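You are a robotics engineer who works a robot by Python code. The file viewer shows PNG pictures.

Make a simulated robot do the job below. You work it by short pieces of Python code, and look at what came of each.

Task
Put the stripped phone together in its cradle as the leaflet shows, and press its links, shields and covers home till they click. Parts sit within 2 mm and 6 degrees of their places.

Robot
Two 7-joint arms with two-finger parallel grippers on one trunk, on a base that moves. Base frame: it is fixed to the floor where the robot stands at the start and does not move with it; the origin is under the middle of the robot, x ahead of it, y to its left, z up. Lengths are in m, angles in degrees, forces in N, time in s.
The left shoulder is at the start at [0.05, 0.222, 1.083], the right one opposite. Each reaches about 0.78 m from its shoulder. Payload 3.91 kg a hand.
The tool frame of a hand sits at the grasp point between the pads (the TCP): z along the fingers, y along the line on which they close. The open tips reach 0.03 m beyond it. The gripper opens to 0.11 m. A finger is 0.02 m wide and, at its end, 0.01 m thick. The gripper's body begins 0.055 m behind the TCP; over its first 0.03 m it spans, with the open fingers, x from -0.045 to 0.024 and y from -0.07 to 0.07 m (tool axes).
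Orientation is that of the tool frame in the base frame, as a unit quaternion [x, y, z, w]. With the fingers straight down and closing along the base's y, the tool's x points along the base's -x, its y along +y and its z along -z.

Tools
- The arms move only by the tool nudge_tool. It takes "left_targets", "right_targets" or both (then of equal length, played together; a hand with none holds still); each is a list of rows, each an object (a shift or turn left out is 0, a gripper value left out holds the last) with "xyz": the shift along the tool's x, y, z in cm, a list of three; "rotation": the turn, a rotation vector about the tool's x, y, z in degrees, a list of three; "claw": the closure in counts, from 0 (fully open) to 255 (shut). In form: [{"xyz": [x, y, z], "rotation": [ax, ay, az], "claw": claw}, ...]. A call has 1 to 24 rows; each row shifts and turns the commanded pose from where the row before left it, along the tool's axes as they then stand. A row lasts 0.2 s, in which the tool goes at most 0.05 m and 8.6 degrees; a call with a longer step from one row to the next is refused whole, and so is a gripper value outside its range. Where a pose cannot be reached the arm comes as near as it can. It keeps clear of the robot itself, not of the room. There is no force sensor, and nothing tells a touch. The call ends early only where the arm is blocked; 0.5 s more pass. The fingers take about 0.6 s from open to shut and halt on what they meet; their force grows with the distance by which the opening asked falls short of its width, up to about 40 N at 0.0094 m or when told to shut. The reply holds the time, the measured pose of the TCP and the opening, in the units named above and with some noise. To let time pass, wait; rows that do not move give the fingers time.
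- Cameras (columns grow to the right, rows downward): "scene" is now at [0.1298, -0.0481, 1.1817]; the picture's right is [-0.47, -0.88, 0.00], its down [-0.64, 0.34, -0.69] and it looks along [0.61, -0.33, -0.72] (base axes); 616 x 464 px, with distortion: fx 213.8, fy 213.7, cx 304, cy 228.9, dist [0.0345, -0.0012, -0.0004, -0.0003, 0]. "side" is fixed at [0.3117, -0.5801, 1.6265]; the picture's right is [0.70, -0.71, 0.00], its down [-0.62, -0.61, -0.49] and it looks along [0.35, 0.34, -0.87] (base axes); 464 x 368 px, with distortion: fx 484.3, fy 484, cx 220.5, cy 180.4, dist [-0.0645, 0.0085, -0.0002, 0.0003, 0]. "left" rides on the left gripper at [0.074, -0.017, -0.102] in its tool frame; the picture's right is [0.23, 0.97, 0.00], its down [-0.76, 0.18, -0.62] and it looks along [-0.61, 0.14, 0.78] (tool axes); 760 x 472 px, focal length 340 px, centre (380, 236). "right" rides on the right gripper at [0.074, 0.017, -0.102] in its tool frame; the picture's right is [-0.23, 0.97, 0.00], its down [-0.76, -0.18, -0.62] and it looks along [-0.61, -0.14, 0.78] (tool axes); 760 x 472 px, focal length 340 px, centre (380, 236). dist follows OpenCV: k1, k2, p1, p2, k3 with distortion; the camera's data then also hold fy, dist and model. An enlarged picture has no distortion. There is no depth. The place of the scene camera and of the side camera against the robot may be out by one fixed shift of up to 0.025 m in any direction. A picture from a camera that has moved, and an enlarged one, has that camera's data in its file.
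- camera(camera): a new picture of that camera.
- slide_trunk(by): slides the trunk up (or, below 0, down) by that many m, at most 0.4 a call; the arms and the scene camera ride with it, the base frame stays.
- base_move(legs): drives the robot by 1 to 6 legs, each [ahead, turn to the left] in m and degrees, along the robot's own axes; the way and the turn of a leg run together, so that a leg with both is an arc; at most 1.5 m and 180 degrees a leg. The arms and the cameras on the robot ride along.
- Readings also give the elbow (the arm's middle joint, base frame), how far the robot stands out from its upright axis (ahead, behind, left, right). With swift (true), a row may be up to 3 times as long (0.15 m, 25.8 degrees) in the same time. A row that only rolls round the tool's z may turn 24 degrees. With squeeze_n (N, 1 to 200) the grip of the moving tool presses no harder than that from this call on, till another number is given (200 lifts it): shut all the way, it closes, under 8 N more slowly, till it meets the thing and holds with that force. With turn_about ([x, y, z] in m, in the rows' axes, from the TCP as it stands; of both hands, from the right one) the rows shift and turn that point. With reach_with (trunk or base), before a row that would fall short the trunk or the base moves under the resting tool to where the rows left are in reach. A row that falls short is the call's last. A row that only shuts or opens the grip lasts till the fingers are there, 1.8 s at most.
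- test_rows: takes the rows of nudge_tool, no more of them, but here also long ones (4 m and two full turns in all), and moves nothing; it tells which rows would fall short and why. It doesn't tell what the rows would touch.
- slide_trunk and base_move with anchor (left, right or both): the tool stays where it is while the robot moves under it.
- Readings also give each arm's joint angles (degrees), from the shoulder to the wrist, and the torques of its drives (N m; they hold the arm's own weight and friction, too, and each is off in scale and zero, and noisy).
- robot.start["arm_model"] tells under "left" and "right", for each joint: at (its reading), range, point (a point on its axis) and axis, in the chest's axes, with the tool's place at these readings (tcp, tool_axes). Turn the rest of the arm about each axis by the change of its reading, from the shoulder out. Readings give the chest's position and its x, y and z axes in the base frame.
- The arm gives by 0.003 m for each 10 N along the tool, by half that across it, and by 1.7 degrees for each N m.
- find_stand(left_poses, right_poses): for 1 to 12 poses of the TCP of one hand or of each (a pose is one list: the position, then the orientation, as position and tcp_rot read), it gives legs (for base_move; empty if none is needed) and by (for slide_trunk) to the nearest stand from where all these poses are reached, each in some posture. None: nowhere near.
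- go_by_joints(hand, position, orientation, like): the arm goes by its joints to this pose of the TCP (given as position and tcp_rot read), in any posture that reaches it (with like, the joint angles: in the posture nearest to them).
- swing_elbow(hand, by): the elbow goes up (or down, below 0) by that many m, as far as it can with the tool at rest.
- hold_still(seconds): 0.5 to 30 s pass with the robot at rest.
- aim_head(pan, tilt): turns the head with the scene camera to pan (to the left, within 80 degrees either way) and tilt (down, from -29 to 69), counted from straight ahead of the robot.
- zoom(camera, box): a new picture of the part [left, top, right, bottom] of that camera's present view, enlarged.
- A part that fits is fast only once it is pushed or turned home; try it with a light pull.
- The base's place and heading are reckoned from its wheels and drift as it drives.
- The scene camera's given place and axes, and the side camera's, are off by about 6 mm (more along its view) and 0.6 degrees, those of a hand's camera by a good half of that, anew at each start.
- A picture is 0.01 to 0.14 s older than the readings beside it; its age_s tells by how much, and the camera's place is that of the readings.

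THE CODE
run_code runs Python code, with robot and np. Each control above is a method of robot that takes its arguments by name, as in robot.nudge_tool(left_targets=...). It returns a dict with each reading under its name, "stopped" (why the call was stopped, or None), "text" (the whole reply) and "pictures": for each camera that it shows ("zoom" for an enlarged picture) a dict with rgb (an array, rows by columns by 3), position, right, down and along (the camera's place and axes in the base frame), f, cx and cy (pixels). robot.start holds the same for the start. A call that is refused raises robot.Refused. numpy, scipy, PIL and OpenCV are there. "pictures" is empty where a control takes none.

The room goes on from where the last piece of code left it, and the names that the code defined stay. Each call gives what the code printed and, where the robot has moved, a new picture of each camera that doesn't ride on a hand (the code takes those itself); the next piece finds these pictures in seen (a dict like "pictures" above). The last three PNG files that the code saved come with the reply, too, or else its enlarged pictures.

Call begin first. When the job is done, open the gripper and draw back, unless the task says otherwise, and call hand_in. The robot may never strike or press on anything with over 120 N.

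Request:
begin()

```text
The code runs in /workdir/runs/start0.
time_s: 0.0
left_position: [0.3813, 0.3339, 1.0119]
left_tcp_rot: [-0.001, 1.0, 0.0, 0.0]
left_width: 0.1099
left_joint angles: [94.0, 70.5, -71.3, 110.0, -80.6, 110.6, -138.5]
left_joint torques: [7.18, -0.61, 6.38, -0.97, 0.09, -0.06, 0.06]
left_elbow: [0.1657, 0.4956, 1.0983]
right_position: [0.3193, -0.3094, 1.0481]
right_tcp_rot: [0.001, 1.0, 0.0, 0.0]
right_width: 0.1102
right_joint angles: [-7.2, 118.5, 26.7, 121.0, -56.7, 89.8, -140.5]
right_joint torques: [4.85, 7.07, 4.15, -3.34, -0.15, 0.18, 0.04]
right_elbow: [0.0837, -0.4803, 1.2285]
trunk travel left (down, up): [-0.325, 0.157]
robot x, y, heading: [0.0083, -0.0008, 0.2]
stands out: [0.429, 0.293, 0.563, 0.554]
chest position: [0.0009, -0.0003, 1.0837]
chest axes: [[1.0, 0.0, 0.0], [0.0, 1.0, 0.0], [0.0, 0.0, 1.0]]
head pan, tilt: [-28.2, 46.1]
at 0 s; pictures: scene, side
```

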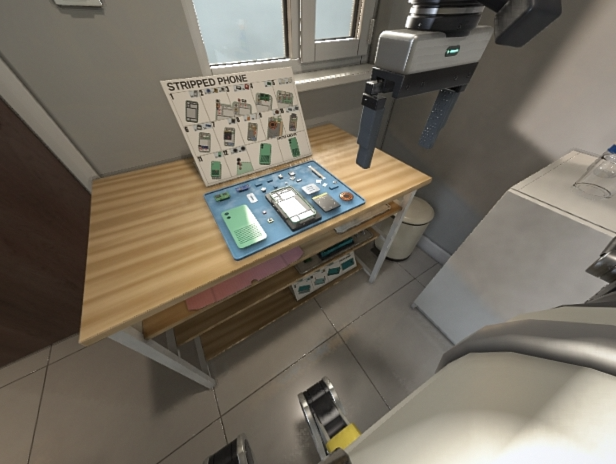

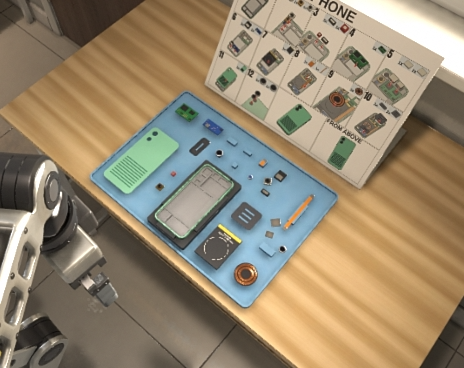

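```python
from PIL import Image
import cv2, json
def save(p,name):
    Image.fromarray(p['rgb'] if isinstance(p,dict) else p).save(name)
print(robot.start.keys())
print(robot.start['arm_model'])
r=robot.zoom(camera='scene',box=[155,60,315,190]); save(r['pictures']['zoom'],'a.png'); print(r['text']); print(r['pictures']['zoom']['rgb'].shape)
r=robot.zoom(camera='side',box=[195,0,450,195]); save(r['pictures']['zoom'],'b.png')
r=robot.zoom(camera='side',box=[85,85,345,315]); save(r['pictures']['zoom'],'c.png')
```

```text
dict_keys(['stopped', 'text', 'time_s', 'left_position', 'left_tcp_rot', 'left_width', 'left_joint angles', 'left_joint torques', 'left_elbow', 'right_position', 'right_tcp_rot', 'right_width', 'right_joint angles', 'right_joint torques', 'right_elbow', 'trunk travel left (down, up)', 'robot x, y, heading', 'stands out', 'chest position', 'chest axes', 'head pan, tilt', 'pictures', 'arm_model'])
{'left': {'at': [94.04, 70.47, -71.27, 109.96, -80.62, 110.63, -138.5], 'range': [[-66.0, 170.0], [-23.0, 147.0], [-147.0, 147.0], [2.0, 144.0], [-164.0, 164.0], [-115.0, 115.0], [-172.0, 172.0]], 'point': [[0.05, 0.1578, 0.0], [0.05, 0.2222, 0.0], [0.0798, 0.3064, 0.0021], [0.1666, 0.4964, 0.0147], [0.2435, 0.4549, 0.0502], [0.3809, 0.3336, 0.1191], [0.3809, 0.3336, 0.0641]], 'axis': [[0.0, -1.0, 0.0], [-0.0704, 0.0, 0.9975], [-0.3335, -0.9425, -0.0235], [0.3686, -0.1074, -0.9234], [-0.7017, 0.6194, -0.3521], [0.6617, 0.7498, 0.0004], [-0.0001, -0.0005, 1.0]], 'slides': [False, False, False, False, False, False, False], 'tcp': [0.3809, 0.3336, -0.0709], 'tool_axes': [[-1.0, -0.0013, -0.0001], [-0.0013, 1.0, 0.0005], [0.0001, 0.0005, -1.0]]}, 'right': {'at': [-7.19, 118.45, 26.66, 121.05, -56.7, 89.77, -140.46], 'range': [[-66.0, 170.0], [-23.0, 147.0], [-147.0, 147.0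], [2.0, 144.0], [-164.0, 164.0], [-115.0, 115.0], [-172.0, 172.0]], 'point': [[0.05, -0.1578, 0.0], [0.05, -0.2222, 0.0], [0.0553, -0.3007, 0.0422], [0.0865, -0.4796, 0.1463], [0.1682, -0.4338, 0.1569], [0.3192, -0.3091, 0.156], [0.3192, -0.3091, 0.101]], 'axis': [[0.0, -1.0, 0.0], [-0.9921, 0.0, 0.1252], [0.0596, -0.8792, 0.4727], [-0.3468, 0.4258, 0.8357], [0.7712, 0.6366, -0.0043], [-0.6366, 0.7712, -0.0002], [-0.0001, -0.0003, -1.0]], 'slides': [False, False, False, False, False, False, False], 'tcp': [0.3192, -0.3092, -0.034], 'tool_axes': [[-1.0, 0.0, 0.0001], [0.0, 1.0, -0.0003], [-0.0001, -0.0003, -1.0]]}}
3.63 times; it has an f, cx and cy of its own
(462, 616, 3)
at 0 s; pictures: a.png, b.png, c.png
```

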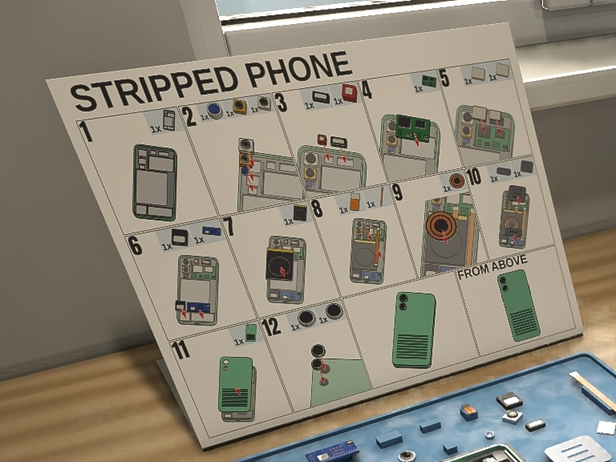

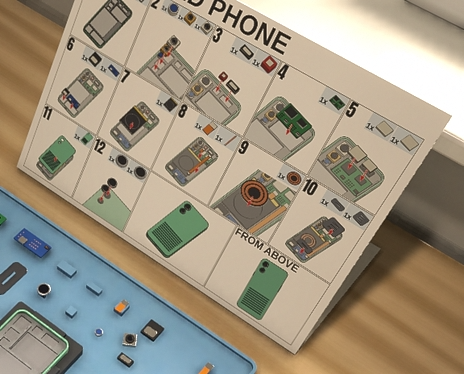

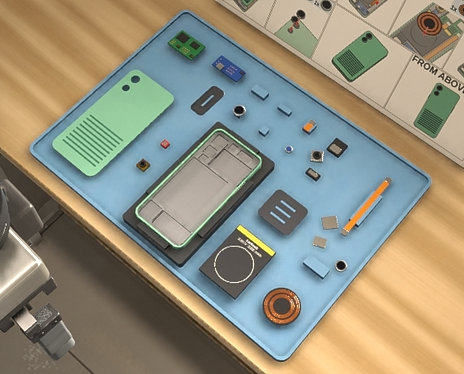

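```python
def zoom(cam,box,name=None,scale=1):
    r=robot.zoom(camera=cam,box=[int(round(b)) for b in box]); p=r['pictures']['zoom']
    if name:
        im=Image.fromarray(p['rgb'])
        if scale!=1: im=im.resize((int(im.width*scale),int(im.height*scale)),Image.LANCZOS)
        im.save(name)
    return p
zoom('scene',[165,78,245,138],'a.png',2)
zoom('scene',[228,68,308,128],'b.png',2)
zoom('scene',[180,115,260,175],'c.png',2)
print({k:(v if k!='rgb' else v.shape) for k,v in robot.start['pictures']['scene'].items()})
print({k:(v if k!='rgb' else v.shape) for k,v in robot.start['pictures']['side'].items()})
```

```text
{'position': array([ 0.1298, -0.0481,  1.1817]), 'right': array([-0.4722, -0.8815,  0.    ]), 'down': array([-0.6353,  0.3404, -0.6932]), 'along': array([ 0.611 , -0.3274, -0.7207]), 'f': 213.8, 'cx': 304.0, 'cy': 228.9, 'fy': 213.7, 'dist': array([ 0.0345, -0.0012, -0.0004, -0.0003,  0.    ]), 'model': 'radial', 'age_s': 0.112, 'rgb': (464, 616, 3)}
{'position': array([ 0.3117, -0.5801,  1.6265]), 'right': array([ 0.703 , -0.7112,  0.    ]), 'down': array([-0.6208, -0.6137, -0.4878]), 'along': array([ 0.3469,  0.3429, -0.873 ]), 'f': 484.3, 'cx': 220.5, 'cy': 180.4, 'fy': 484.0, 'dist': array([-0.0645,  0.0085, -0.0002,  0.0003,  0.    ]), 'model': 'radial', 'age_s': 0.11, 'rgb': (368, 464, 3)}
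at 0 s; pictures: a.png, b.png, c.png
```

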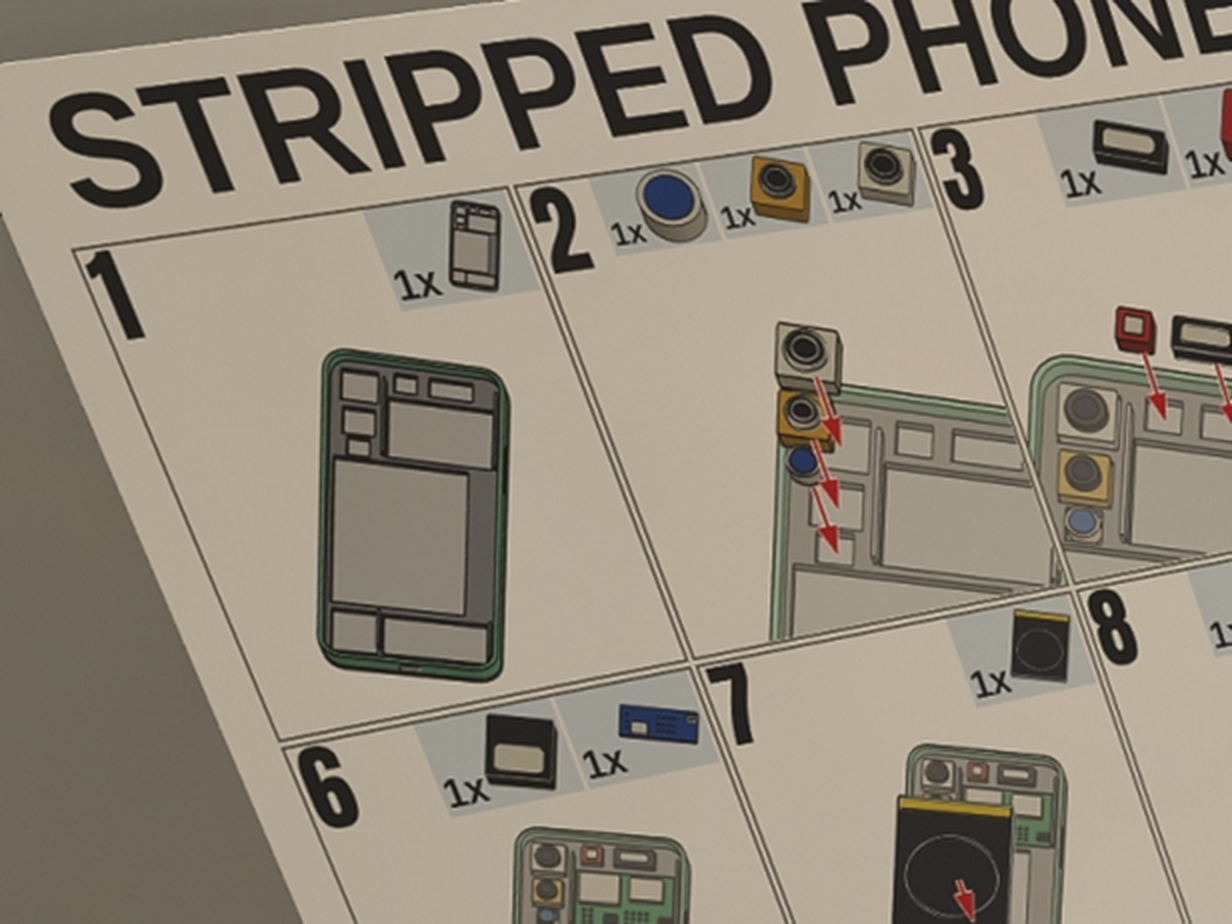

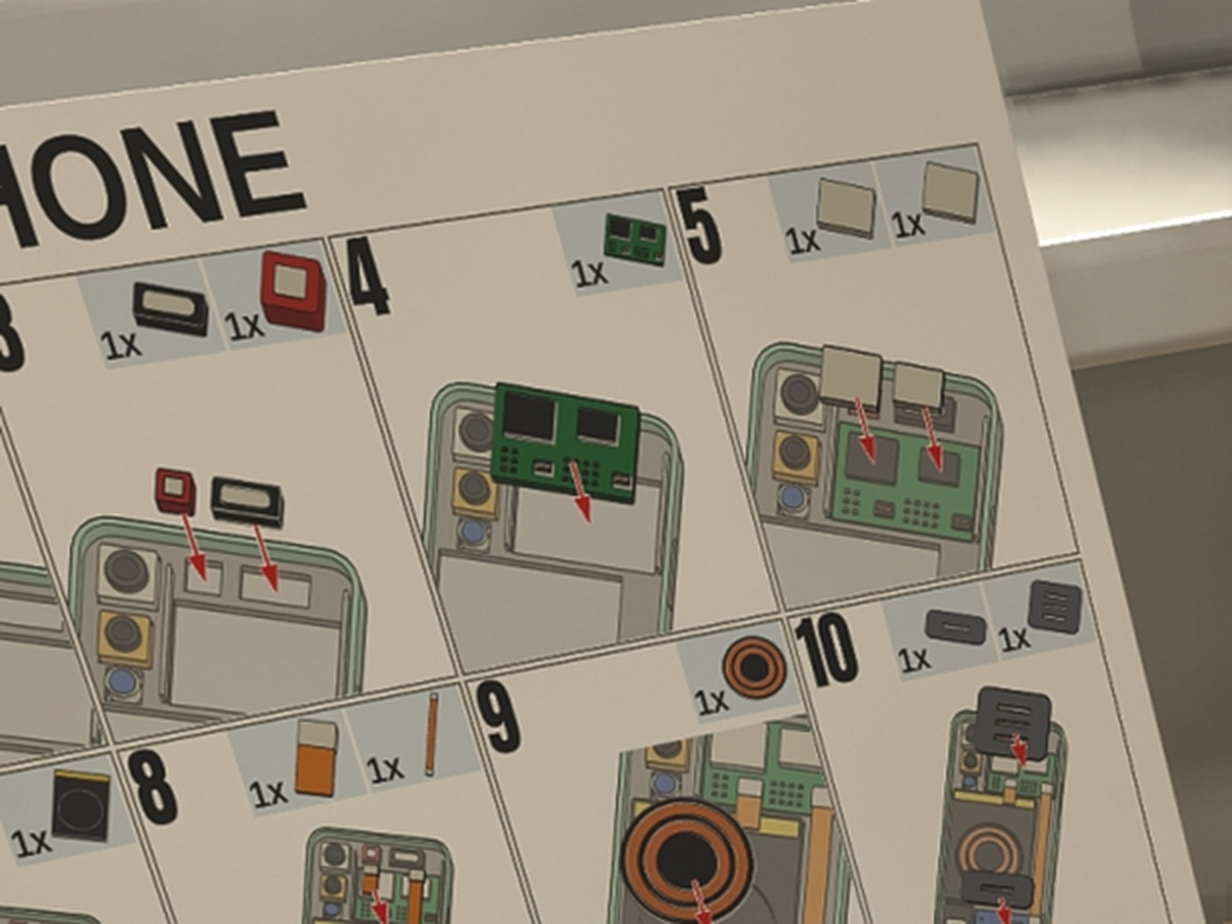

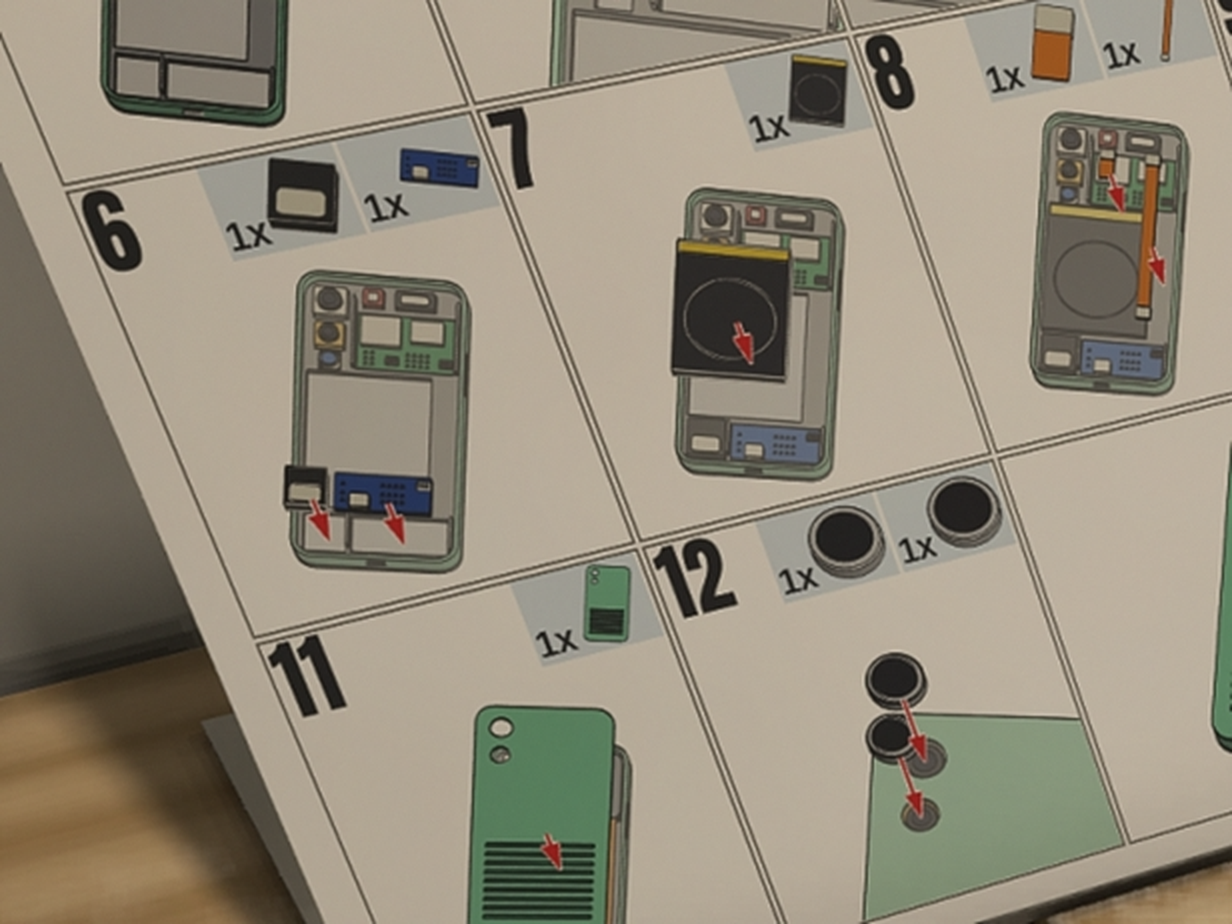

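```python
zoom('scene',[235,103,305,155],'a.png',2)
zoom('side',[150,110,260,200],'b.png',2.5)
zoom('side',[215,150,335,250],'c.png',2.5)
```

```text
at 0 s; pictures: a.png, b.png, c.png
```

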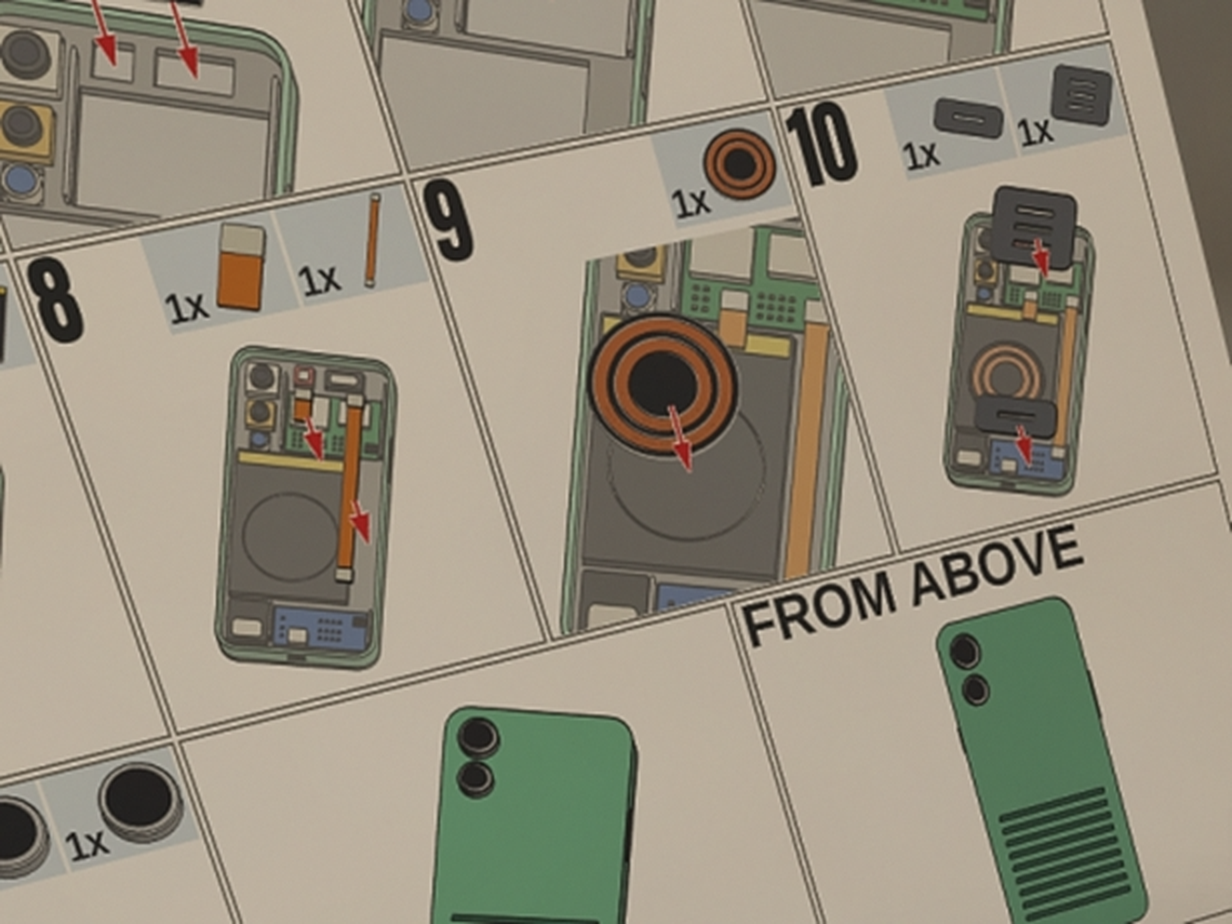

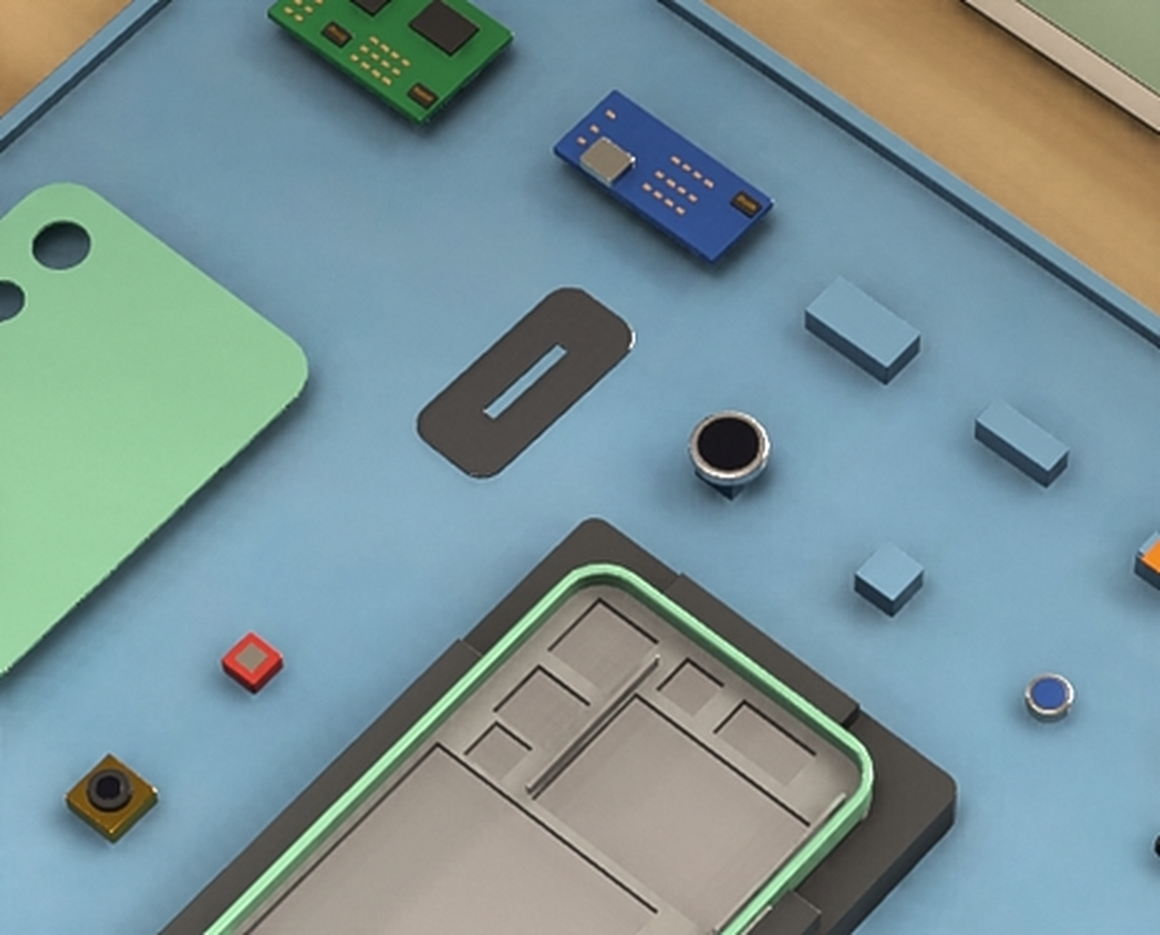

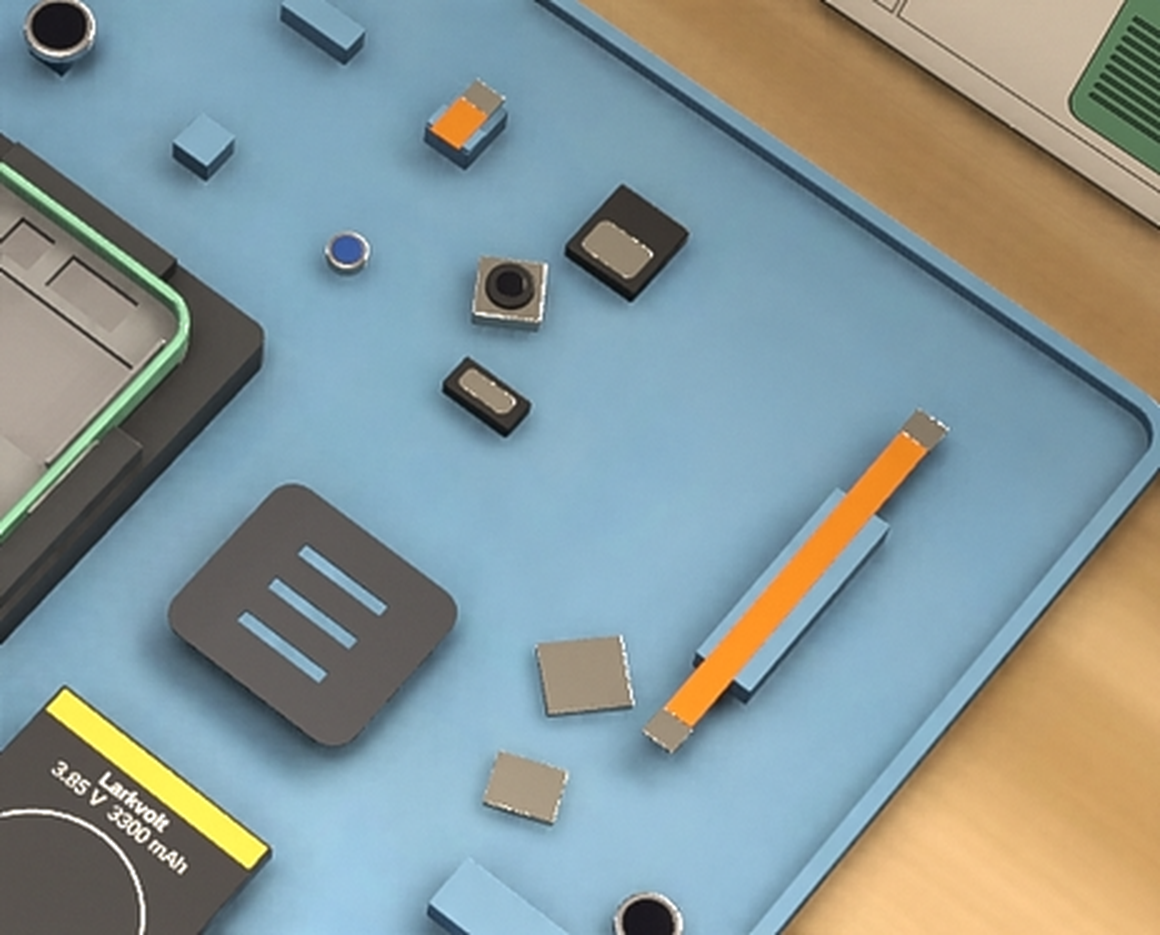

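```python
from scipy.spatial.transform import Rotation as Rot
def ray(p,u,v):
    fx=p['f']; fy=p.get('fy',fx)
    if 'dist' in p and p['dist'] is not None and np.any(p['dist']):
        K=np.array([[fx,0,p['cx']],[0,fy,p['cy']],[0,0,1.]])
        x,y=cv2.undistortPoints(np.array([[[u,v]]],float),K,np.array(p['dist'],float)).ravel()
    else: x=(u-p['cx'])/fx; y=(v-p['cy'])/fy
    d=np.array(p['along'])+x*np.array(p['right'])+y*np.array(p['down'])
    return np.array(p['position']),d/np.linalg.norm(d)
def onz(p,u,v,z):
    o,d=ray(p,u,v); return o+d*(z-o[2])/d[2]
def tri(rays):
    A=np.zeros((3,3));b=np.zeros(3)
    for o,d in rays:
        M=np.eye(3)-np.outer(d,d);A+=M;b+=M@o
    x=np.linalg.solve(A,b)
    return x,[np.linalg.norm((np.eye(3)-np.outer(d,d))@(x-o)) for o,d in rays]
S=robot.start['pictures']['scene'];D=robot.start['pictures']['side']
np.set_printoptions(precision=4,suppress=True,linewidth=150)
for a,b in [((204,196),(187,92)),((312,160),(338,197)),((365,202),(247,307)),((235,260),(89,178))]:
    pass
sc=[(204,196),(312,160),(365,202),(235,260)]; sd=[(187,92),(338,197),(247,307),(89,178)]
for a,b in zip(sc,sd): print(tri([ray(S,*a),ray(D,*b)]))
r=robot.camera(camera='right');save(r['pictures']['right'],'a.png');print(r['text']);print({k:(v if k!='rgb' else v.shape) for k,v in r['pictures']['right'].items()})
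r=robot.camera(camera='left');save(r['pictures']['left'],'b.png')
zoom('side',[140,190,300,315],'c.png',2.5)
```

```text
(array([ 0.7638, -0.0265,  0.7631]), [np.float64(0.0022130403176987617), np.float64(0.002213040317698624)])
(array([ 0.7902, -0.437 ,  0.7692]), [np.float64(4.46456165847071e-05), np.float64(4.464561658451208e-05)])
(array([ 0.5012, -0.4585,  0.762 ]), [np.float64(0.002811418979112918), np.float64(0.0028114189791127076)])
(array([ 0.4684, -0.0459,  0.7663]), [np.float64(0.0006460615652095151), np.float64(0.0006460615652096594)])
taken
{'position': array([ 0.2445, -0.2921,  1.1517]), 'right': array([ 0.227 ,  0.9739, -0.0007]), 'down': array([ 0.7611, -0.1769,  0.624 ]), 'along': array([ 0.6075, -0.1422, -0.7815]), 'f': 339.5, 'cx': 380.0, 'cy': 236.0, 'age_s': 0.13, 'rgb': (472, 760, 3)}
at 0 s; pictures: a.png, b.png, c.png
```

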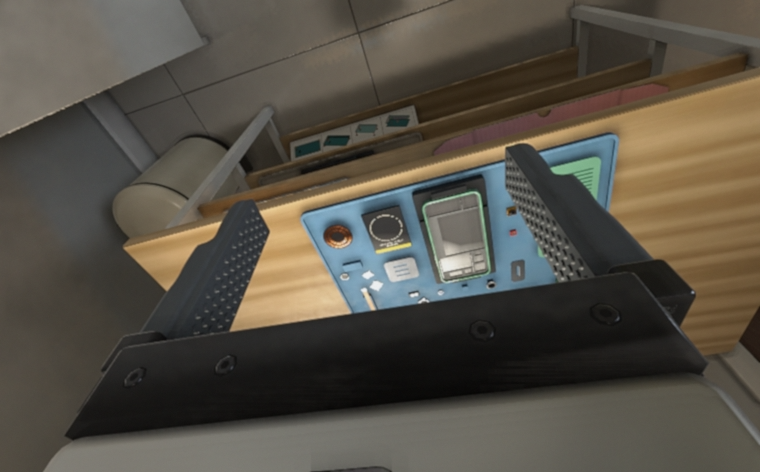

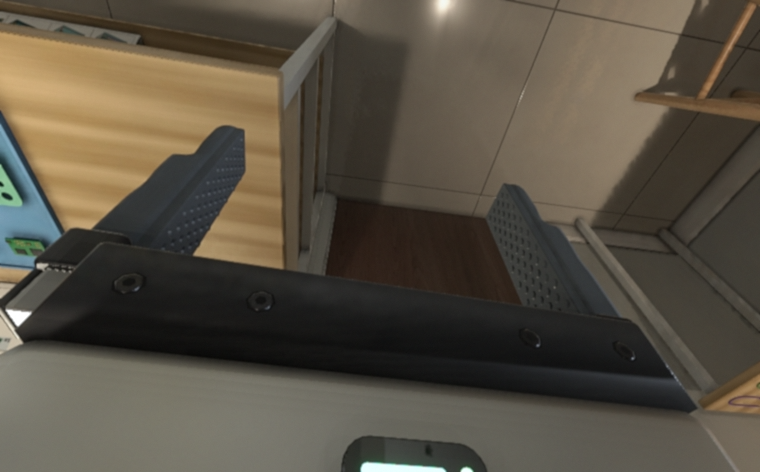

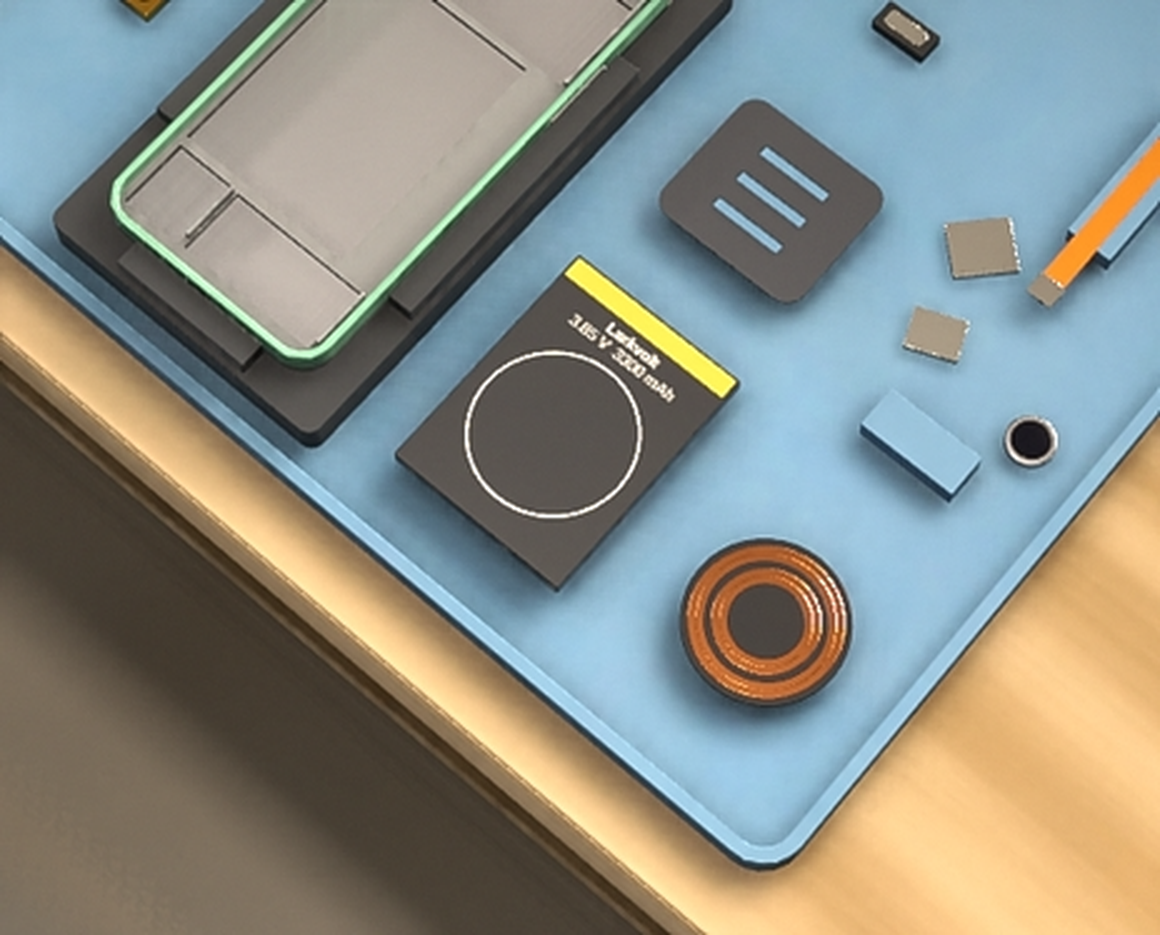

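```python
q0=[0,1,0,0]
poses=[[0.76,-0.08,0.80]+q0,[0.76,-0.42,0.80]+q0,[0.50,-0.42,0.80]+q0,[0.5,-0.1,0.8]+q0,[0.6,-0.25,0.92]+q0]
r=robot.find_stand(right_poses=poses);print(r['text'])
print('wheel',onz(S,318,380,0.12),onz(S,318,380,0.05),onz(S,240,440,0.12))
print('legs',onz(S,212,386,0),onz(S,372,281,0))
print('table',onz(S,80,345,0.76),onz(S,432,178,0.76),onz(S,92,181,0.76))
r=robot.aim_head(pan=0,tilt=69);print(r['text'])
```

```text
legs: [[0.0, -26.6], [0.1677, 0.0], [0.0, 56.6]]
by: -0.1
wheel [ 0.2518 -0.1781  0.12  ] [ 0.2598 -0.1867  0.05  ] [0.237  0.1464 0.12  ]
legs [0.4718 0.231  0.    ] [ 0.5385 -0.7444  0.    ]
table [0.4236 0.2386 0.76  ] [ 0.4935 -0.7496  0.76  ] [1.018  0.2806 0.76  ]
time_s: 1.3
left_position: [0.3813, 0.334, 1.0119]
left_tcp_rot: [-0.001, 1.0, 0.0, 0.0]
left_width: 0.1099
left_joint angles: [94.0, 70.5, -71.3, 110.0, -80.6, 110.6, -138.5]
left_joint torques: [7.22, -0.73, 6.22, -0.83, 0.11, -0.05, 0.06]
left_elbow: [0.1657, 0.4956, 1.0983]
right_position: [0.3193, -0.3094, 1.0481]
right_tcp_rot: [0.001, 1.0, 0.0, 0.0]
right_width: 0.1102
right_joint angles: [-7.2, 118.5, 26.7, 121.0, -56.7, 89.8, -140.5]
right_joint torques: [4.83, 7.06, 4.17, -3.26, -0.15, 0.17, 0.03]
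right_elbow: [0.0837, -0.4803, 1.2285]
trunk travel left (down, up): [-0.325, 0.157]
robot x, y, heading: [0.0083, -0.0008, 0.2]
stands out: [0.429, 0.293, 0.563, 0.554]
chest position: [0.0009, -0.0003, 1.0837]
chest axes: [[1.0, 0.0, 0.0], [0.0, 1.0, 0.0], [0.0, 0.0, 1.0]]
head pan, tilt: [0.0, 68.7]
at 1 s; pictures: scene, side
```

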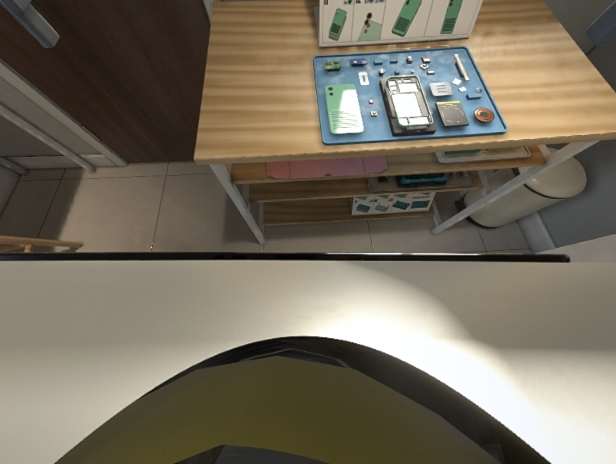

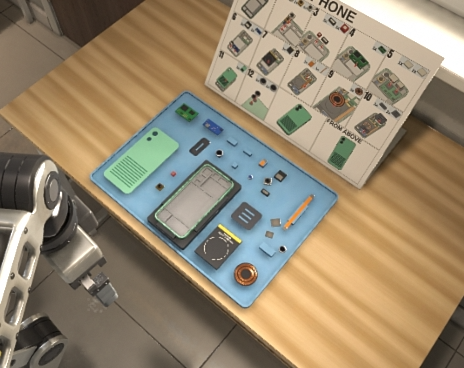

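```python
import time
LAST={}
def upd(r):
    for k,v in r.items():
        if k not in('pictures',): LAST[k]=v
    return r
upd(r)
def meas(h):
    return np.array(LAST[h+'_position']),Rot.from_quat(LAST[h+'_tcp_rot'])
CMD={h:meas(h) for h in('left','right')}
R0=Rot.from_quat([0,1,0,0])
def Rz(d): return Rot.from_euler('z',d,degrees=True)
def Ry(d): return Rot.from_euler('y',d,degrees=True)
def Rx(d): return Rot.from_euler('x',d,degrees=True)
def rows_to(p0,Ra,p1,Rb,step=0.03,astep=7.0,n=None):
    dr=(Ra.inv()*Rb).as_rotvec()
    if n is None: n=max(1,int(np.ceil(np.linalg.norm(p1-p0)/step-1e-9)),int(np.ceil(np.degrees(np.linalg.norm(dr))/astep-1e-9)))
    rows=[];R=Ra
    for i in range(n):
        rows.append({'xyz':[float(x) for x in R.inv().apply((p1-p0)/n)*100],'rotation':[float(x) for x in np.degrees(dr/n)]})
        R=R*Rot.from_rotvec(dr/n)
    return rows
def move(h,p=None,R=None,step=0.03,astep=7.0,claw=None,quiet=False,**kw):
    p0,Ra=CMD[h]
    p=p0 if p is None else np.array(p,float); R=Ra if R is None else R
    rows=rows_to(p0,Ra,p,R,step,astep)
    if claw is not None: rows[0]['claw']=claw
    for i in range(0,len(rows),24):
        r=upd(robot.nudge_tool(**{h+'_targets':rows[i:i+24]},**kw))
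        if r['stopped']:
            print('STOPPED',r['stopped']); CMD[h]=meas(h); print(r['text']); raise RuntimeError('stopped')
    CMD[h]=(p,R)
    pm,Rm=meas(h)
    if not quiet: print(h,'at',pm,'err mm',(pm-p)*1000,'rot err',np.degrees((Rm*R.inv()).as_rotvec()),'w',LAST[h+'_width'],'t',LAST['time_s'])
    return r
def cam(c,name=None,scale=1):
    r=robot.camera(camera=c);p=r['pictures'][c]
    if name:
        im=Image.fromarray(p['rgb'])
        if scale!=1: im=im.resize((int(im.width*scale),int(im.height*scale)),Image.LANCZOS)
        im.save(name)
    return p
r=move('left',[0.42,0.28,1.02],Ry(30)*R0)
print(r['text'])
L=cam('left','a.png',1.5)
print(L['position'],L['along'])
```

```text
left at [0.4185 0.2798 1.0194] err mm [-1.5 -0.2 -0.6] rot err [-0.1107 -0.0929  0.0297] w 0.1099 t 2.8
time_s: 2.8
left_position: [0.4185, 0.2798, 1.0194]
left_tcp_rot: [0.0, 0.966, -0.001, -0.258]
left_width: 0.1099
left_joint angles: [116.5, 43.7, -112.6, 78.7, -54.1, 115.4, -144.8]
left_joint torques: [10.06, -1.89, 6.26, -1.48, 0.24, 0.3, 0.08]
left_elbow: [0.2576, 0.4129, 1.1755]
right_position: [0.3193, -0.3092, 1.0482]
right_tcp_rot: [0.001, 1.0, 0.0, 0.0]
right_width: 0.1102
right_joint angles: [-7.1, 118.5, 26.8, 120.9, -56.5, 89.9, -140.5]
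right_joint torques: [5.37, 7.21, 4.19, -3.58, -0.14, 0.2, 0.03]
right_elbow: [0.0853, -0.4769, 1.2307]
left joints allow a turn about the tool's z of: [20.0, -330.0]
trunk travel left (down, up): [-0.325, 0.157]
robot x, y, heading: [0.0083, -0.0008, 0.2]
stands out: [0.572, 0.293, 0.485, 0.553]
chest position: [-0.0015, 0.0002, 1.0819]
chest axes: [[1.0, 0.0001, 0.0001], [-0.0001, 1.0, -0.0002], [-0.0001, 0.0002, 1.0]]
head pan, tilt: [0.0, 68.7]
[0.4051 0.2649 1.1445] [ 0.1349  0.1389 -0.9811]
at 3 s; pictures: scene, side, a.png
```

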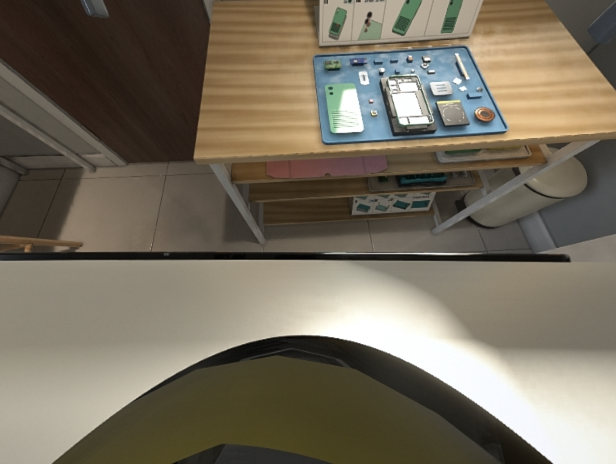

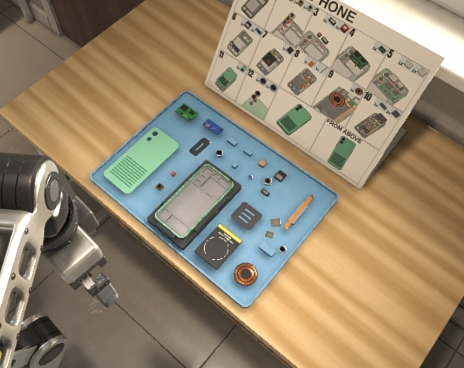

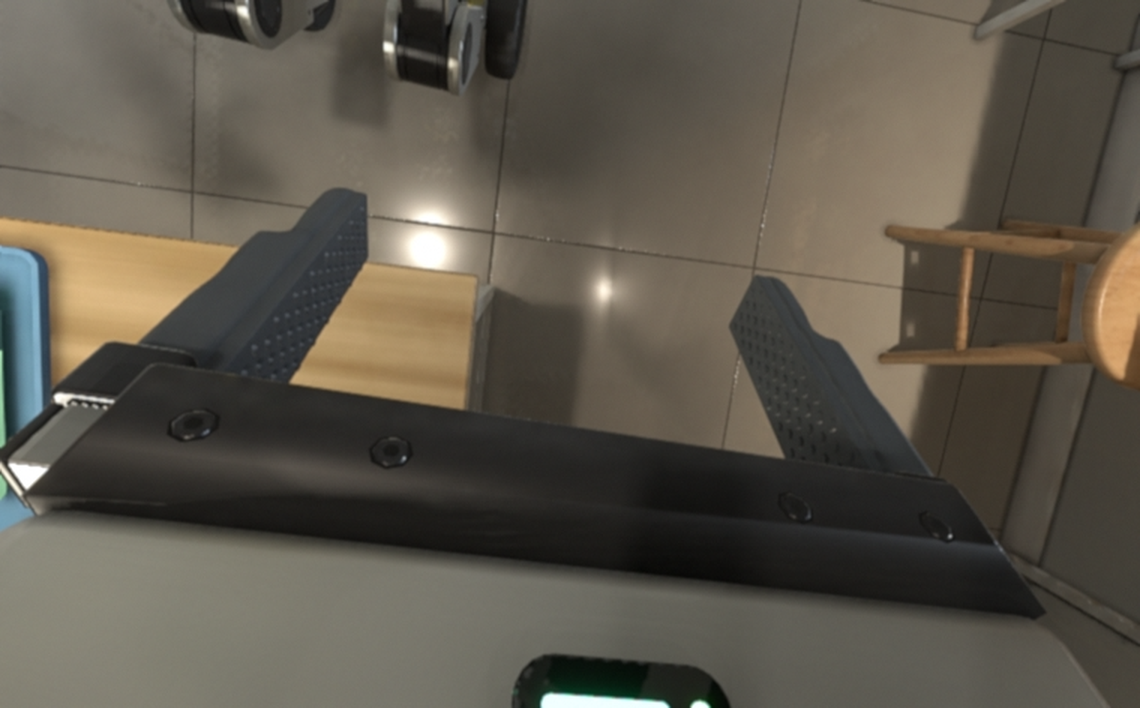

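```python
print(tri([ray(L,425/1.5,85/1.5),ray(S,226,442)]))
print(tri([ray(L,215/1.5,38/1.5),ray(S,315,382)]))
print('table corner',tri([ray(L,477/1.5,276/1.5),ray(S,80,344),ray(seen['scene'],195,159)]))
print('leg',onz(L,488/1.5,292/1.5,0),onz(seen['scene'],263,243,0))
print('wheel',onz(L,503/1.5,78/1.5,0.1))
```

```text
(array([0.2105, 0.1165, 0.4657]), [np.float64(0.005875524218543025), np.float64(0.005875524218542998)])
(array([ 0.211 , -0.1254,  0.4554]), [np.float64(0.0030068071104605012), np.float64(0.0030068071104605346)])
table corner (array([0.4172, 0.2367, 0.7663]), [np.float64(0.005284351431274576), np.float64(0.004381815786072791), np.float64(0.0011374242269345507)])
leg [0.4598 0.2202 0.    ] [0.4693 0.2299 0.    ]
wheel [0.0525 0.1813 0.1   ]
at 3 s; pictures: none, as the robot has not moved
```

```python
move('left',[0.38,0.30,1.02],R0)
r=upd(robot.base_move(legs=[[0.16,0]]));print(r['text'])
CMD={h:meas(h) for h in('left','right')}
r=upd(robot.aim_head(pan=-32,tilt=48))
```

```text
left at [0.3787 0.2991 1.0199] err mm [-1.3 -0.9 -0.1] rot err [ 0.1146 -0.2292  0.    ] w 0.1099 t 4.1
time_s: 5.7
left_position: [0.5445, 0.2985, 1.0195]
left_tcp_rot: [0.0, 1.0, 0.002, -0.002]
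left_width: 0.1099
left_joint angles: [127.2, 65.6, -109.5, 111.7, -70.8, 98.4, -135.1]
left_joint torques: [7.44, -3.48, 6.36, -1.57, 0.1, -0.07, 0.07]
left_elbow: [0.3302, 0.4855, 1.1623]
right_position: [0.4833, -0.309, 1.0491]
right_tcp_rot: [0.001, 1.0, 0.0, 0.0]
right_width: 0.1102
right_joint angles: [-7.2, 118.4, 26.6, 121.1, -56.8, 89.7, -140.4]
right_joint torques: [5.27, 6.65, 4.09, -3.31, -0.17, 0.16, 0.03]
right_elbow: [0.2513, -0.4812, 1.2291]
trunk travel left (down, up): [-0.325, 0.157]
robot x, y, heading: [0.1632, 0.0008, 0.5]
stands out: [0.429, 0.293, 0.553, 0.554]
chest position: [0.1628, -0.0003, 1.0826]
chest axes: [[1.0, -0.0005, -0.0002], [0.0005, 1.0, 0.0], [0.0002, 0.0, 1.0]]
head pan, tilt: [0.0, 68.7]
at 7 s; pictures: scene, side
```

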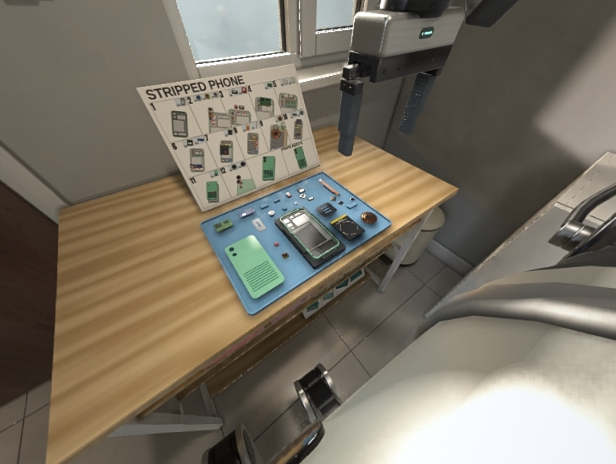

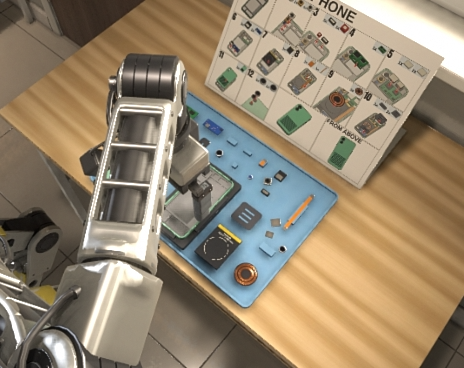

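```python
def test(h,p,R):
    p0,Ra=CMD[h]
    rows=rows_to(p0,Ra,np.array(p,float),R,n=6)
    return robot.test_rows(**{h+'_targets':rows})['text']
for p in [[0.74,-0.07,0.80],[0.74,-0.30,0.80],[0.70,-0.42,0.80],[0.52,-0.42,0.8],[0.56,-0.25,0.8],[0.56,-0.10,0.8]]:
    print(p,test('right',p,R0))
for a in(90,-90): print(a,test('right',[0.6,-0.25,0.8],Rz(a)*R0))
for i in range(5):
    r=upd(robot.hold_still(seconds=0.5));print(r['right_position'],r['right_tcp_rot'],r['chest position'],r['right_width'],r['right_joint torques'])
for i in range(4):
    p=cam('right');print(p['position'],p['along'],p['right'])
print(robot.camera(camera='right').keys())
```

```text
[0.74, -0.07, 0.8] right hand would fall short: row 4, 5, 6 (row 4: joint 1, 2 at its end (1 is at the shoulder); short by 0.028 m and 0.0 degrees; another posture of the arm reaches the last pose; with reach_with the robot looks for a place from which the rows are in reach)
[0.74, -0.3, 0.8] right hand would fall short: row 6 (row 6: joint 1, 2 at its end (1 is at the shoulder); short by 0.061 m and 0.0 degrees; another posture of the arm reaches the last pose; with reach_with the robot looks for a place from which the rows are in reach)
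[0.7, -0.42, 0.8] right hand would fall short: row 6 (row 6: joint 1, 7 at its end (1 is at the shoulder); short by 0.04 m and 0.0 degrees; another posture of the arm reaches the last pose; with reach_with the robot looks for a place from which the rows are in reach)
[0.52, -0.42, 0.8] every row is in reach
[0.56, -0.25, 0.8] every row is in reach
[0.56, -0.1, 0.8] right hand would fall short: row 5, 6 (row 5: joint 1, 2 at its end (1 is at the shoulder); short by 0.004 m and 0.0 degrees; another posture of the arm reaches the last pose; with reach_with the robot looks for a place from which the rows are in reach)
90 right hand would fall short: row 3, 4, 5, 6 (row 3: joint 1, 7 at its end (1 is at the shoulder); short by 0.007 m and 3.0 degrees; another posture of the arm reaches the last pose; with reach_with the robot looks for a place from which the rows are in reach)
-90 every row is in reach
[0.4838, -0.309, 1.0492] [0.001, 1.0, 0.0, 0.0] [0.1632, -0.0003, 1.0826] 0.1102 [4.88, 7.2, 4.21, -3.45, -0.15, 0.17, 0.03]
[0.4838, -0.309, 1.0492] [0.001, 1.0, 0.0, 0.0] [0.1632, -0.0003, 1.0826] 0.1102 [4.9, 7.08, 4.2, -3.4, -0.15, 0.19, 0.03]
[0.4838, -0.309, 1.0492] [0.001, 1.0, 0.0, 0.0] [0.1632, -0.0003, 1.0826] 0.1102 [4.86, 7.06, 4.09, -3.37, -0.14, 0.17, 0.04]
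[0.4838, -0.309, 1.0492] [0.001, 1.0, 0.0, 0.0] [0.1632, -0.0003, 1.0826] 0.1102 [4.89, 7.08, 4.2, -3.37, -0.16, 0.18, 0.04]
[0.4838, -0.309, 1.0492] [0.001, 1.0, 0.0, 0.0] [0.1632, -0.0003, 1.0826] 0.1102 [4.91, 7.18, 4.14, -3.41, -0.16, 0.19, 0.04]
[ 0.4087 -0.2918  1.1517] [ 0.6066 -0.1417 -0.7822] [ 0.2276  0.9737 -0.    ]
[ 0.4087 -0.2918  1.1517] [ 0.6066 -0.1417 -0.7822] [ 0.2276  0.9737 -0.    ]
[ 0.4087 -0.2918  1.1517] [ 0.6066 -0.1417 -0.7822] [ 0.2276  0.9737 -0.    ]
[ 0.4087 -0.2918  1.1517] [ 0.6066 -0.1417 -0.7822] [ 0.2276  0.9737 -0.    ]
dict_keys(['stopped', 'text', 'taken', 'pictures'])
at 10 s; pictures: scene, side
```

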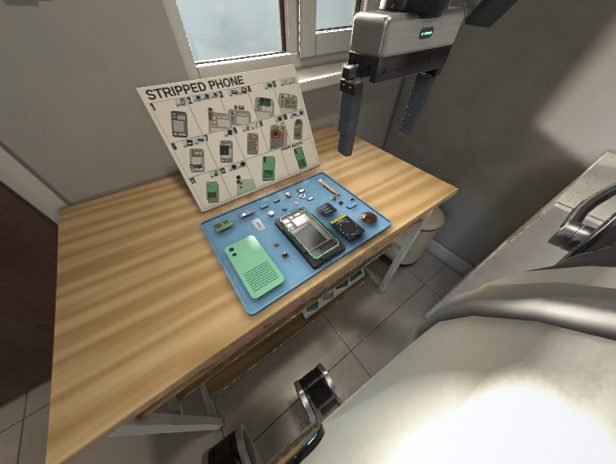

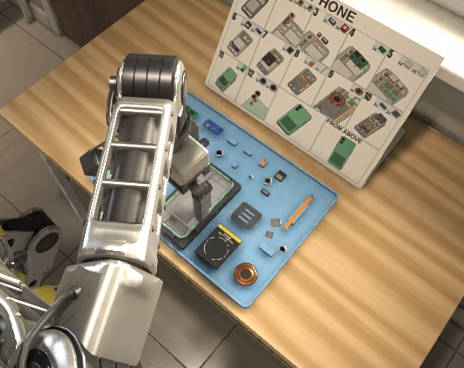

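```python
from scipy.optimize import least_squares
AM=robot.start['arm_model']
def fk(h,q,full=False):
    m=AM[h];R=np.eye(3);t=np.zeros(3);pts=[]
    for i in range(7):
        a=np.array(m['axis'][i]);a/=np.linalg.norm(a);p=np.array(m['point'][i])
        pts.append(R@p+t)
        Ri=Rot.from_rotvec(a*np.radians(q[i]-m['at'][i])).as_matrix()
        t=t+R@(p-Ri@p);R=R@Ri
    T=R@np.array(m['tool_axes']).T
    P=R@np.array(m['tcp'])+t
    return (P,T,pts) if full else (P,T)
def chest(): return np.array(LAST['chest position']),np.array(LAST['chest axes']).T
def ik(h,p,R,q0,c=None,wm=0.002):
    c0,Cr=chest() if c is None else (np.array(c),np.eye(3))
    pl=Cr.T@(np.array(p)-c0);Rl=Cr.T@R.as_matrix()
    rg=np.array(AM[h]['range']);mid=rg.mean(1);half=(rg[:,1]-rg[:,0])/2
    def f(q):
        P,T=fk(h,q)
        return np.r_[(P-pl)*5,Rot.from_matrix(T@Rl.T).as_rotvec(),wm*((q-mid)/half)**3*3]
    s=least_squares(f,np.clip(q0,rg[:,0]+.1,rg[:,1]-.1),bounds=(rg[:,0],rg[:,1]),x_scale=50,max_nfev=60)
    e=np.linalg.norm(s.fun[:6])
    return s.x,e,np.min(np.minimum(s.x-rg[:,0],rg[:,1]-s.x))
P,T=fk('right',LAST['right_joint angles']);print(P+chest()[0])
rng=np.random.default_rng(0)
rg=np.array(AM['right']['range'])
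for yaw in(0,180):
  for p in [[0.58,-0.25,0.81],[0.73,-0.08,0.8]]:
    sols=[]
    for k in range(12):
        q,e,mg=ik('right',p,Rz(yaw)*R0,rng.uniform(rg[:,0],rg[:,1]))
        if e<0.003 and not any(np.abs(q-s).max()<8 for s in sols):
            sols.append(q);print(yaw,p,np.round(q),round(mg),'elbow',fk('right',q,True)[2][3]+chest()[0])
```

```text
[ 0.4825 -0.3096  1.0481]
0 [0.58, -0.25, 0.81] [  82.   57.  -96.  108.  -98.   79. -128.] 36 elbow [ 0.3911 -0.4605  1.0564]
0 [0.58, -0.25, 0.81] [ 72.  57. -83. 108.  78. -85.  51.] 30 elbow [ 0.3848 -0.4604  1.0283]
0 [0.58, -0.25, 0.81] [ 78.  57. -91. 108.  80. -81.  52.] 34 elbow [ 0.3888 -0.4609  1.0459]
0 [0.73, -0.08, 0.8] [ 80.  10. -90.  52.  83. -83.  42.] 32 elbow [ 0.5048 -0.2559  1.0293]
0 [0.73, -0.08, 0.8] [ 74.  10. -78.  52.  72. -88.  41.] 27 elbow [ 0.5001 -0.2534  1.0071]
0 [0.73, -0.08, 0.8] [  83.   10.  -97.   52.  -90.   79. -138.] 33 elbow [ 0.5072 -0.2551  1.0437]
180 [0.58, -0.25, 0.81] [ 81.  57. -95. 108. -98.  80.  52.] 35 elbow [ 0.3904 -0.4607  1.0535]
180 [0.58, -0.25, 0.81] [-61. 138.  34. 108. -77.  51.  51.] 5 elbow [ 0.4218 -0.4134  1.1775]
180 [0.58, -0.25, 0.81] [  67.   56.  -78.  108. -104.   88.   50.] 27 elbow [ 0.3822 -0.4594  1.0169]
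180 [0.73, -0.08, 0.8] [ 83.  10. -97.  52. -91.  79.  42.] 33 elbow [ 0.5071 -0.2552  1.0436]
180 [0.73, -0.08, 0.8] [ 54. -23.  13.  52. 155. 104.   4.] 0 elbow [ 0.448  -0.1104  0.9367]
180 [0.73, -0.08, 0.8] [  80.   10.  -91.   52.   84.  -82. -138.] 33 elbow [ 0.5053 -0.2559  1.0319]
at 10 s; pictures: none, as the robot has not moved
```

```python
q,e,mg=ik('right',[0.52,-0.30,1.0],R0,[80,57,-93,108,80,-81,52]);print(q,e,mg)
r=upd(robot.go_by_joints(hand='right',position=[0.52,-0.30,1.0],orientation=[0,1,0,0],like=[float(x) for x in q]));print(r['text'])
CMD['right']=meas('right')
for p in [[0.74,-0.07,0.80],[0.74,-0.30,0.80],[0.70,-0.42,0.80],[0.52,-0.42,0.8],[0.56,-0.25,0.8],[0.56,-0.10,0.8]]:
    print(p,test('right',p,R0))
for a in(90,-90): print(a,test('right',[0.6,-0.25,0.8],Rz(a)*R0))
```

```text
[ 115.3829   71.0355  -97.0232  118.443   105.4482 -100.9715   48.3614] 2.4918982084719223e-05 14.028502303975813
time_s: 14.9
left_position: [0.5448, 0.2986, 1.0195]
left_tcp_rot: [0.0, 1.0, 0.001, -0.002]
left_width: 0.1099
left_joint angles: [126.7, 65.7, -109.5, 111.9, -71.1, 98.1, -135.0]
left_joint torques: [7.57, -4.53, 6.6, -1.95, 0.17, 0.05, 0.04]
left_elbow: [0.3301, 0.4853, 1.1661]
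right_position: [0.5207, -0.301, 0.9999]
right_tcp_rot: [0.001, 1.0, 0.001, 0.002]
right_width: 0.1102
right_joint angles: [110.0, 71.7, -91.3, 118.8, 104.2, -102.1, 48.8]
right_joint torques: [7.05, -3.15, 5.12, -1.4, -0.08, 0.23, 0.08]
right_elbow: [0.3168, -0.4987, 1.1233]
trunk travel left (down, up): [-0.325, 0.157]
robot x, y, heading: [0.1636, 0.001, 0.1]
stands out: [0.428, 0.293, 0.553, 0.561]
chest position: [0.1643, 0.0002, 1.0865]
chest axes: [[1.0, -0.0005, 0.0001], [0.0005, 1.0, 0.0], [-0.0001, 0.0, 1.0]]
head pan, tilt: [-32.1, 48.0]
[0.74, -0.07, 0.8] every row is in reach
[0.74, -0.3, 0.8] every row is in reach
[0.7, -0.42, 0.8] every row is in reach
[0.52, -0.42, 0.8] every row is in reach
[0.56, -0.25, 0.8] every row is in reach
[0.56, -0.1, 0.8] every row is in reach
90 every row is in reach
-90 every row is in reach
at 15 s; pictures: scene, side
```

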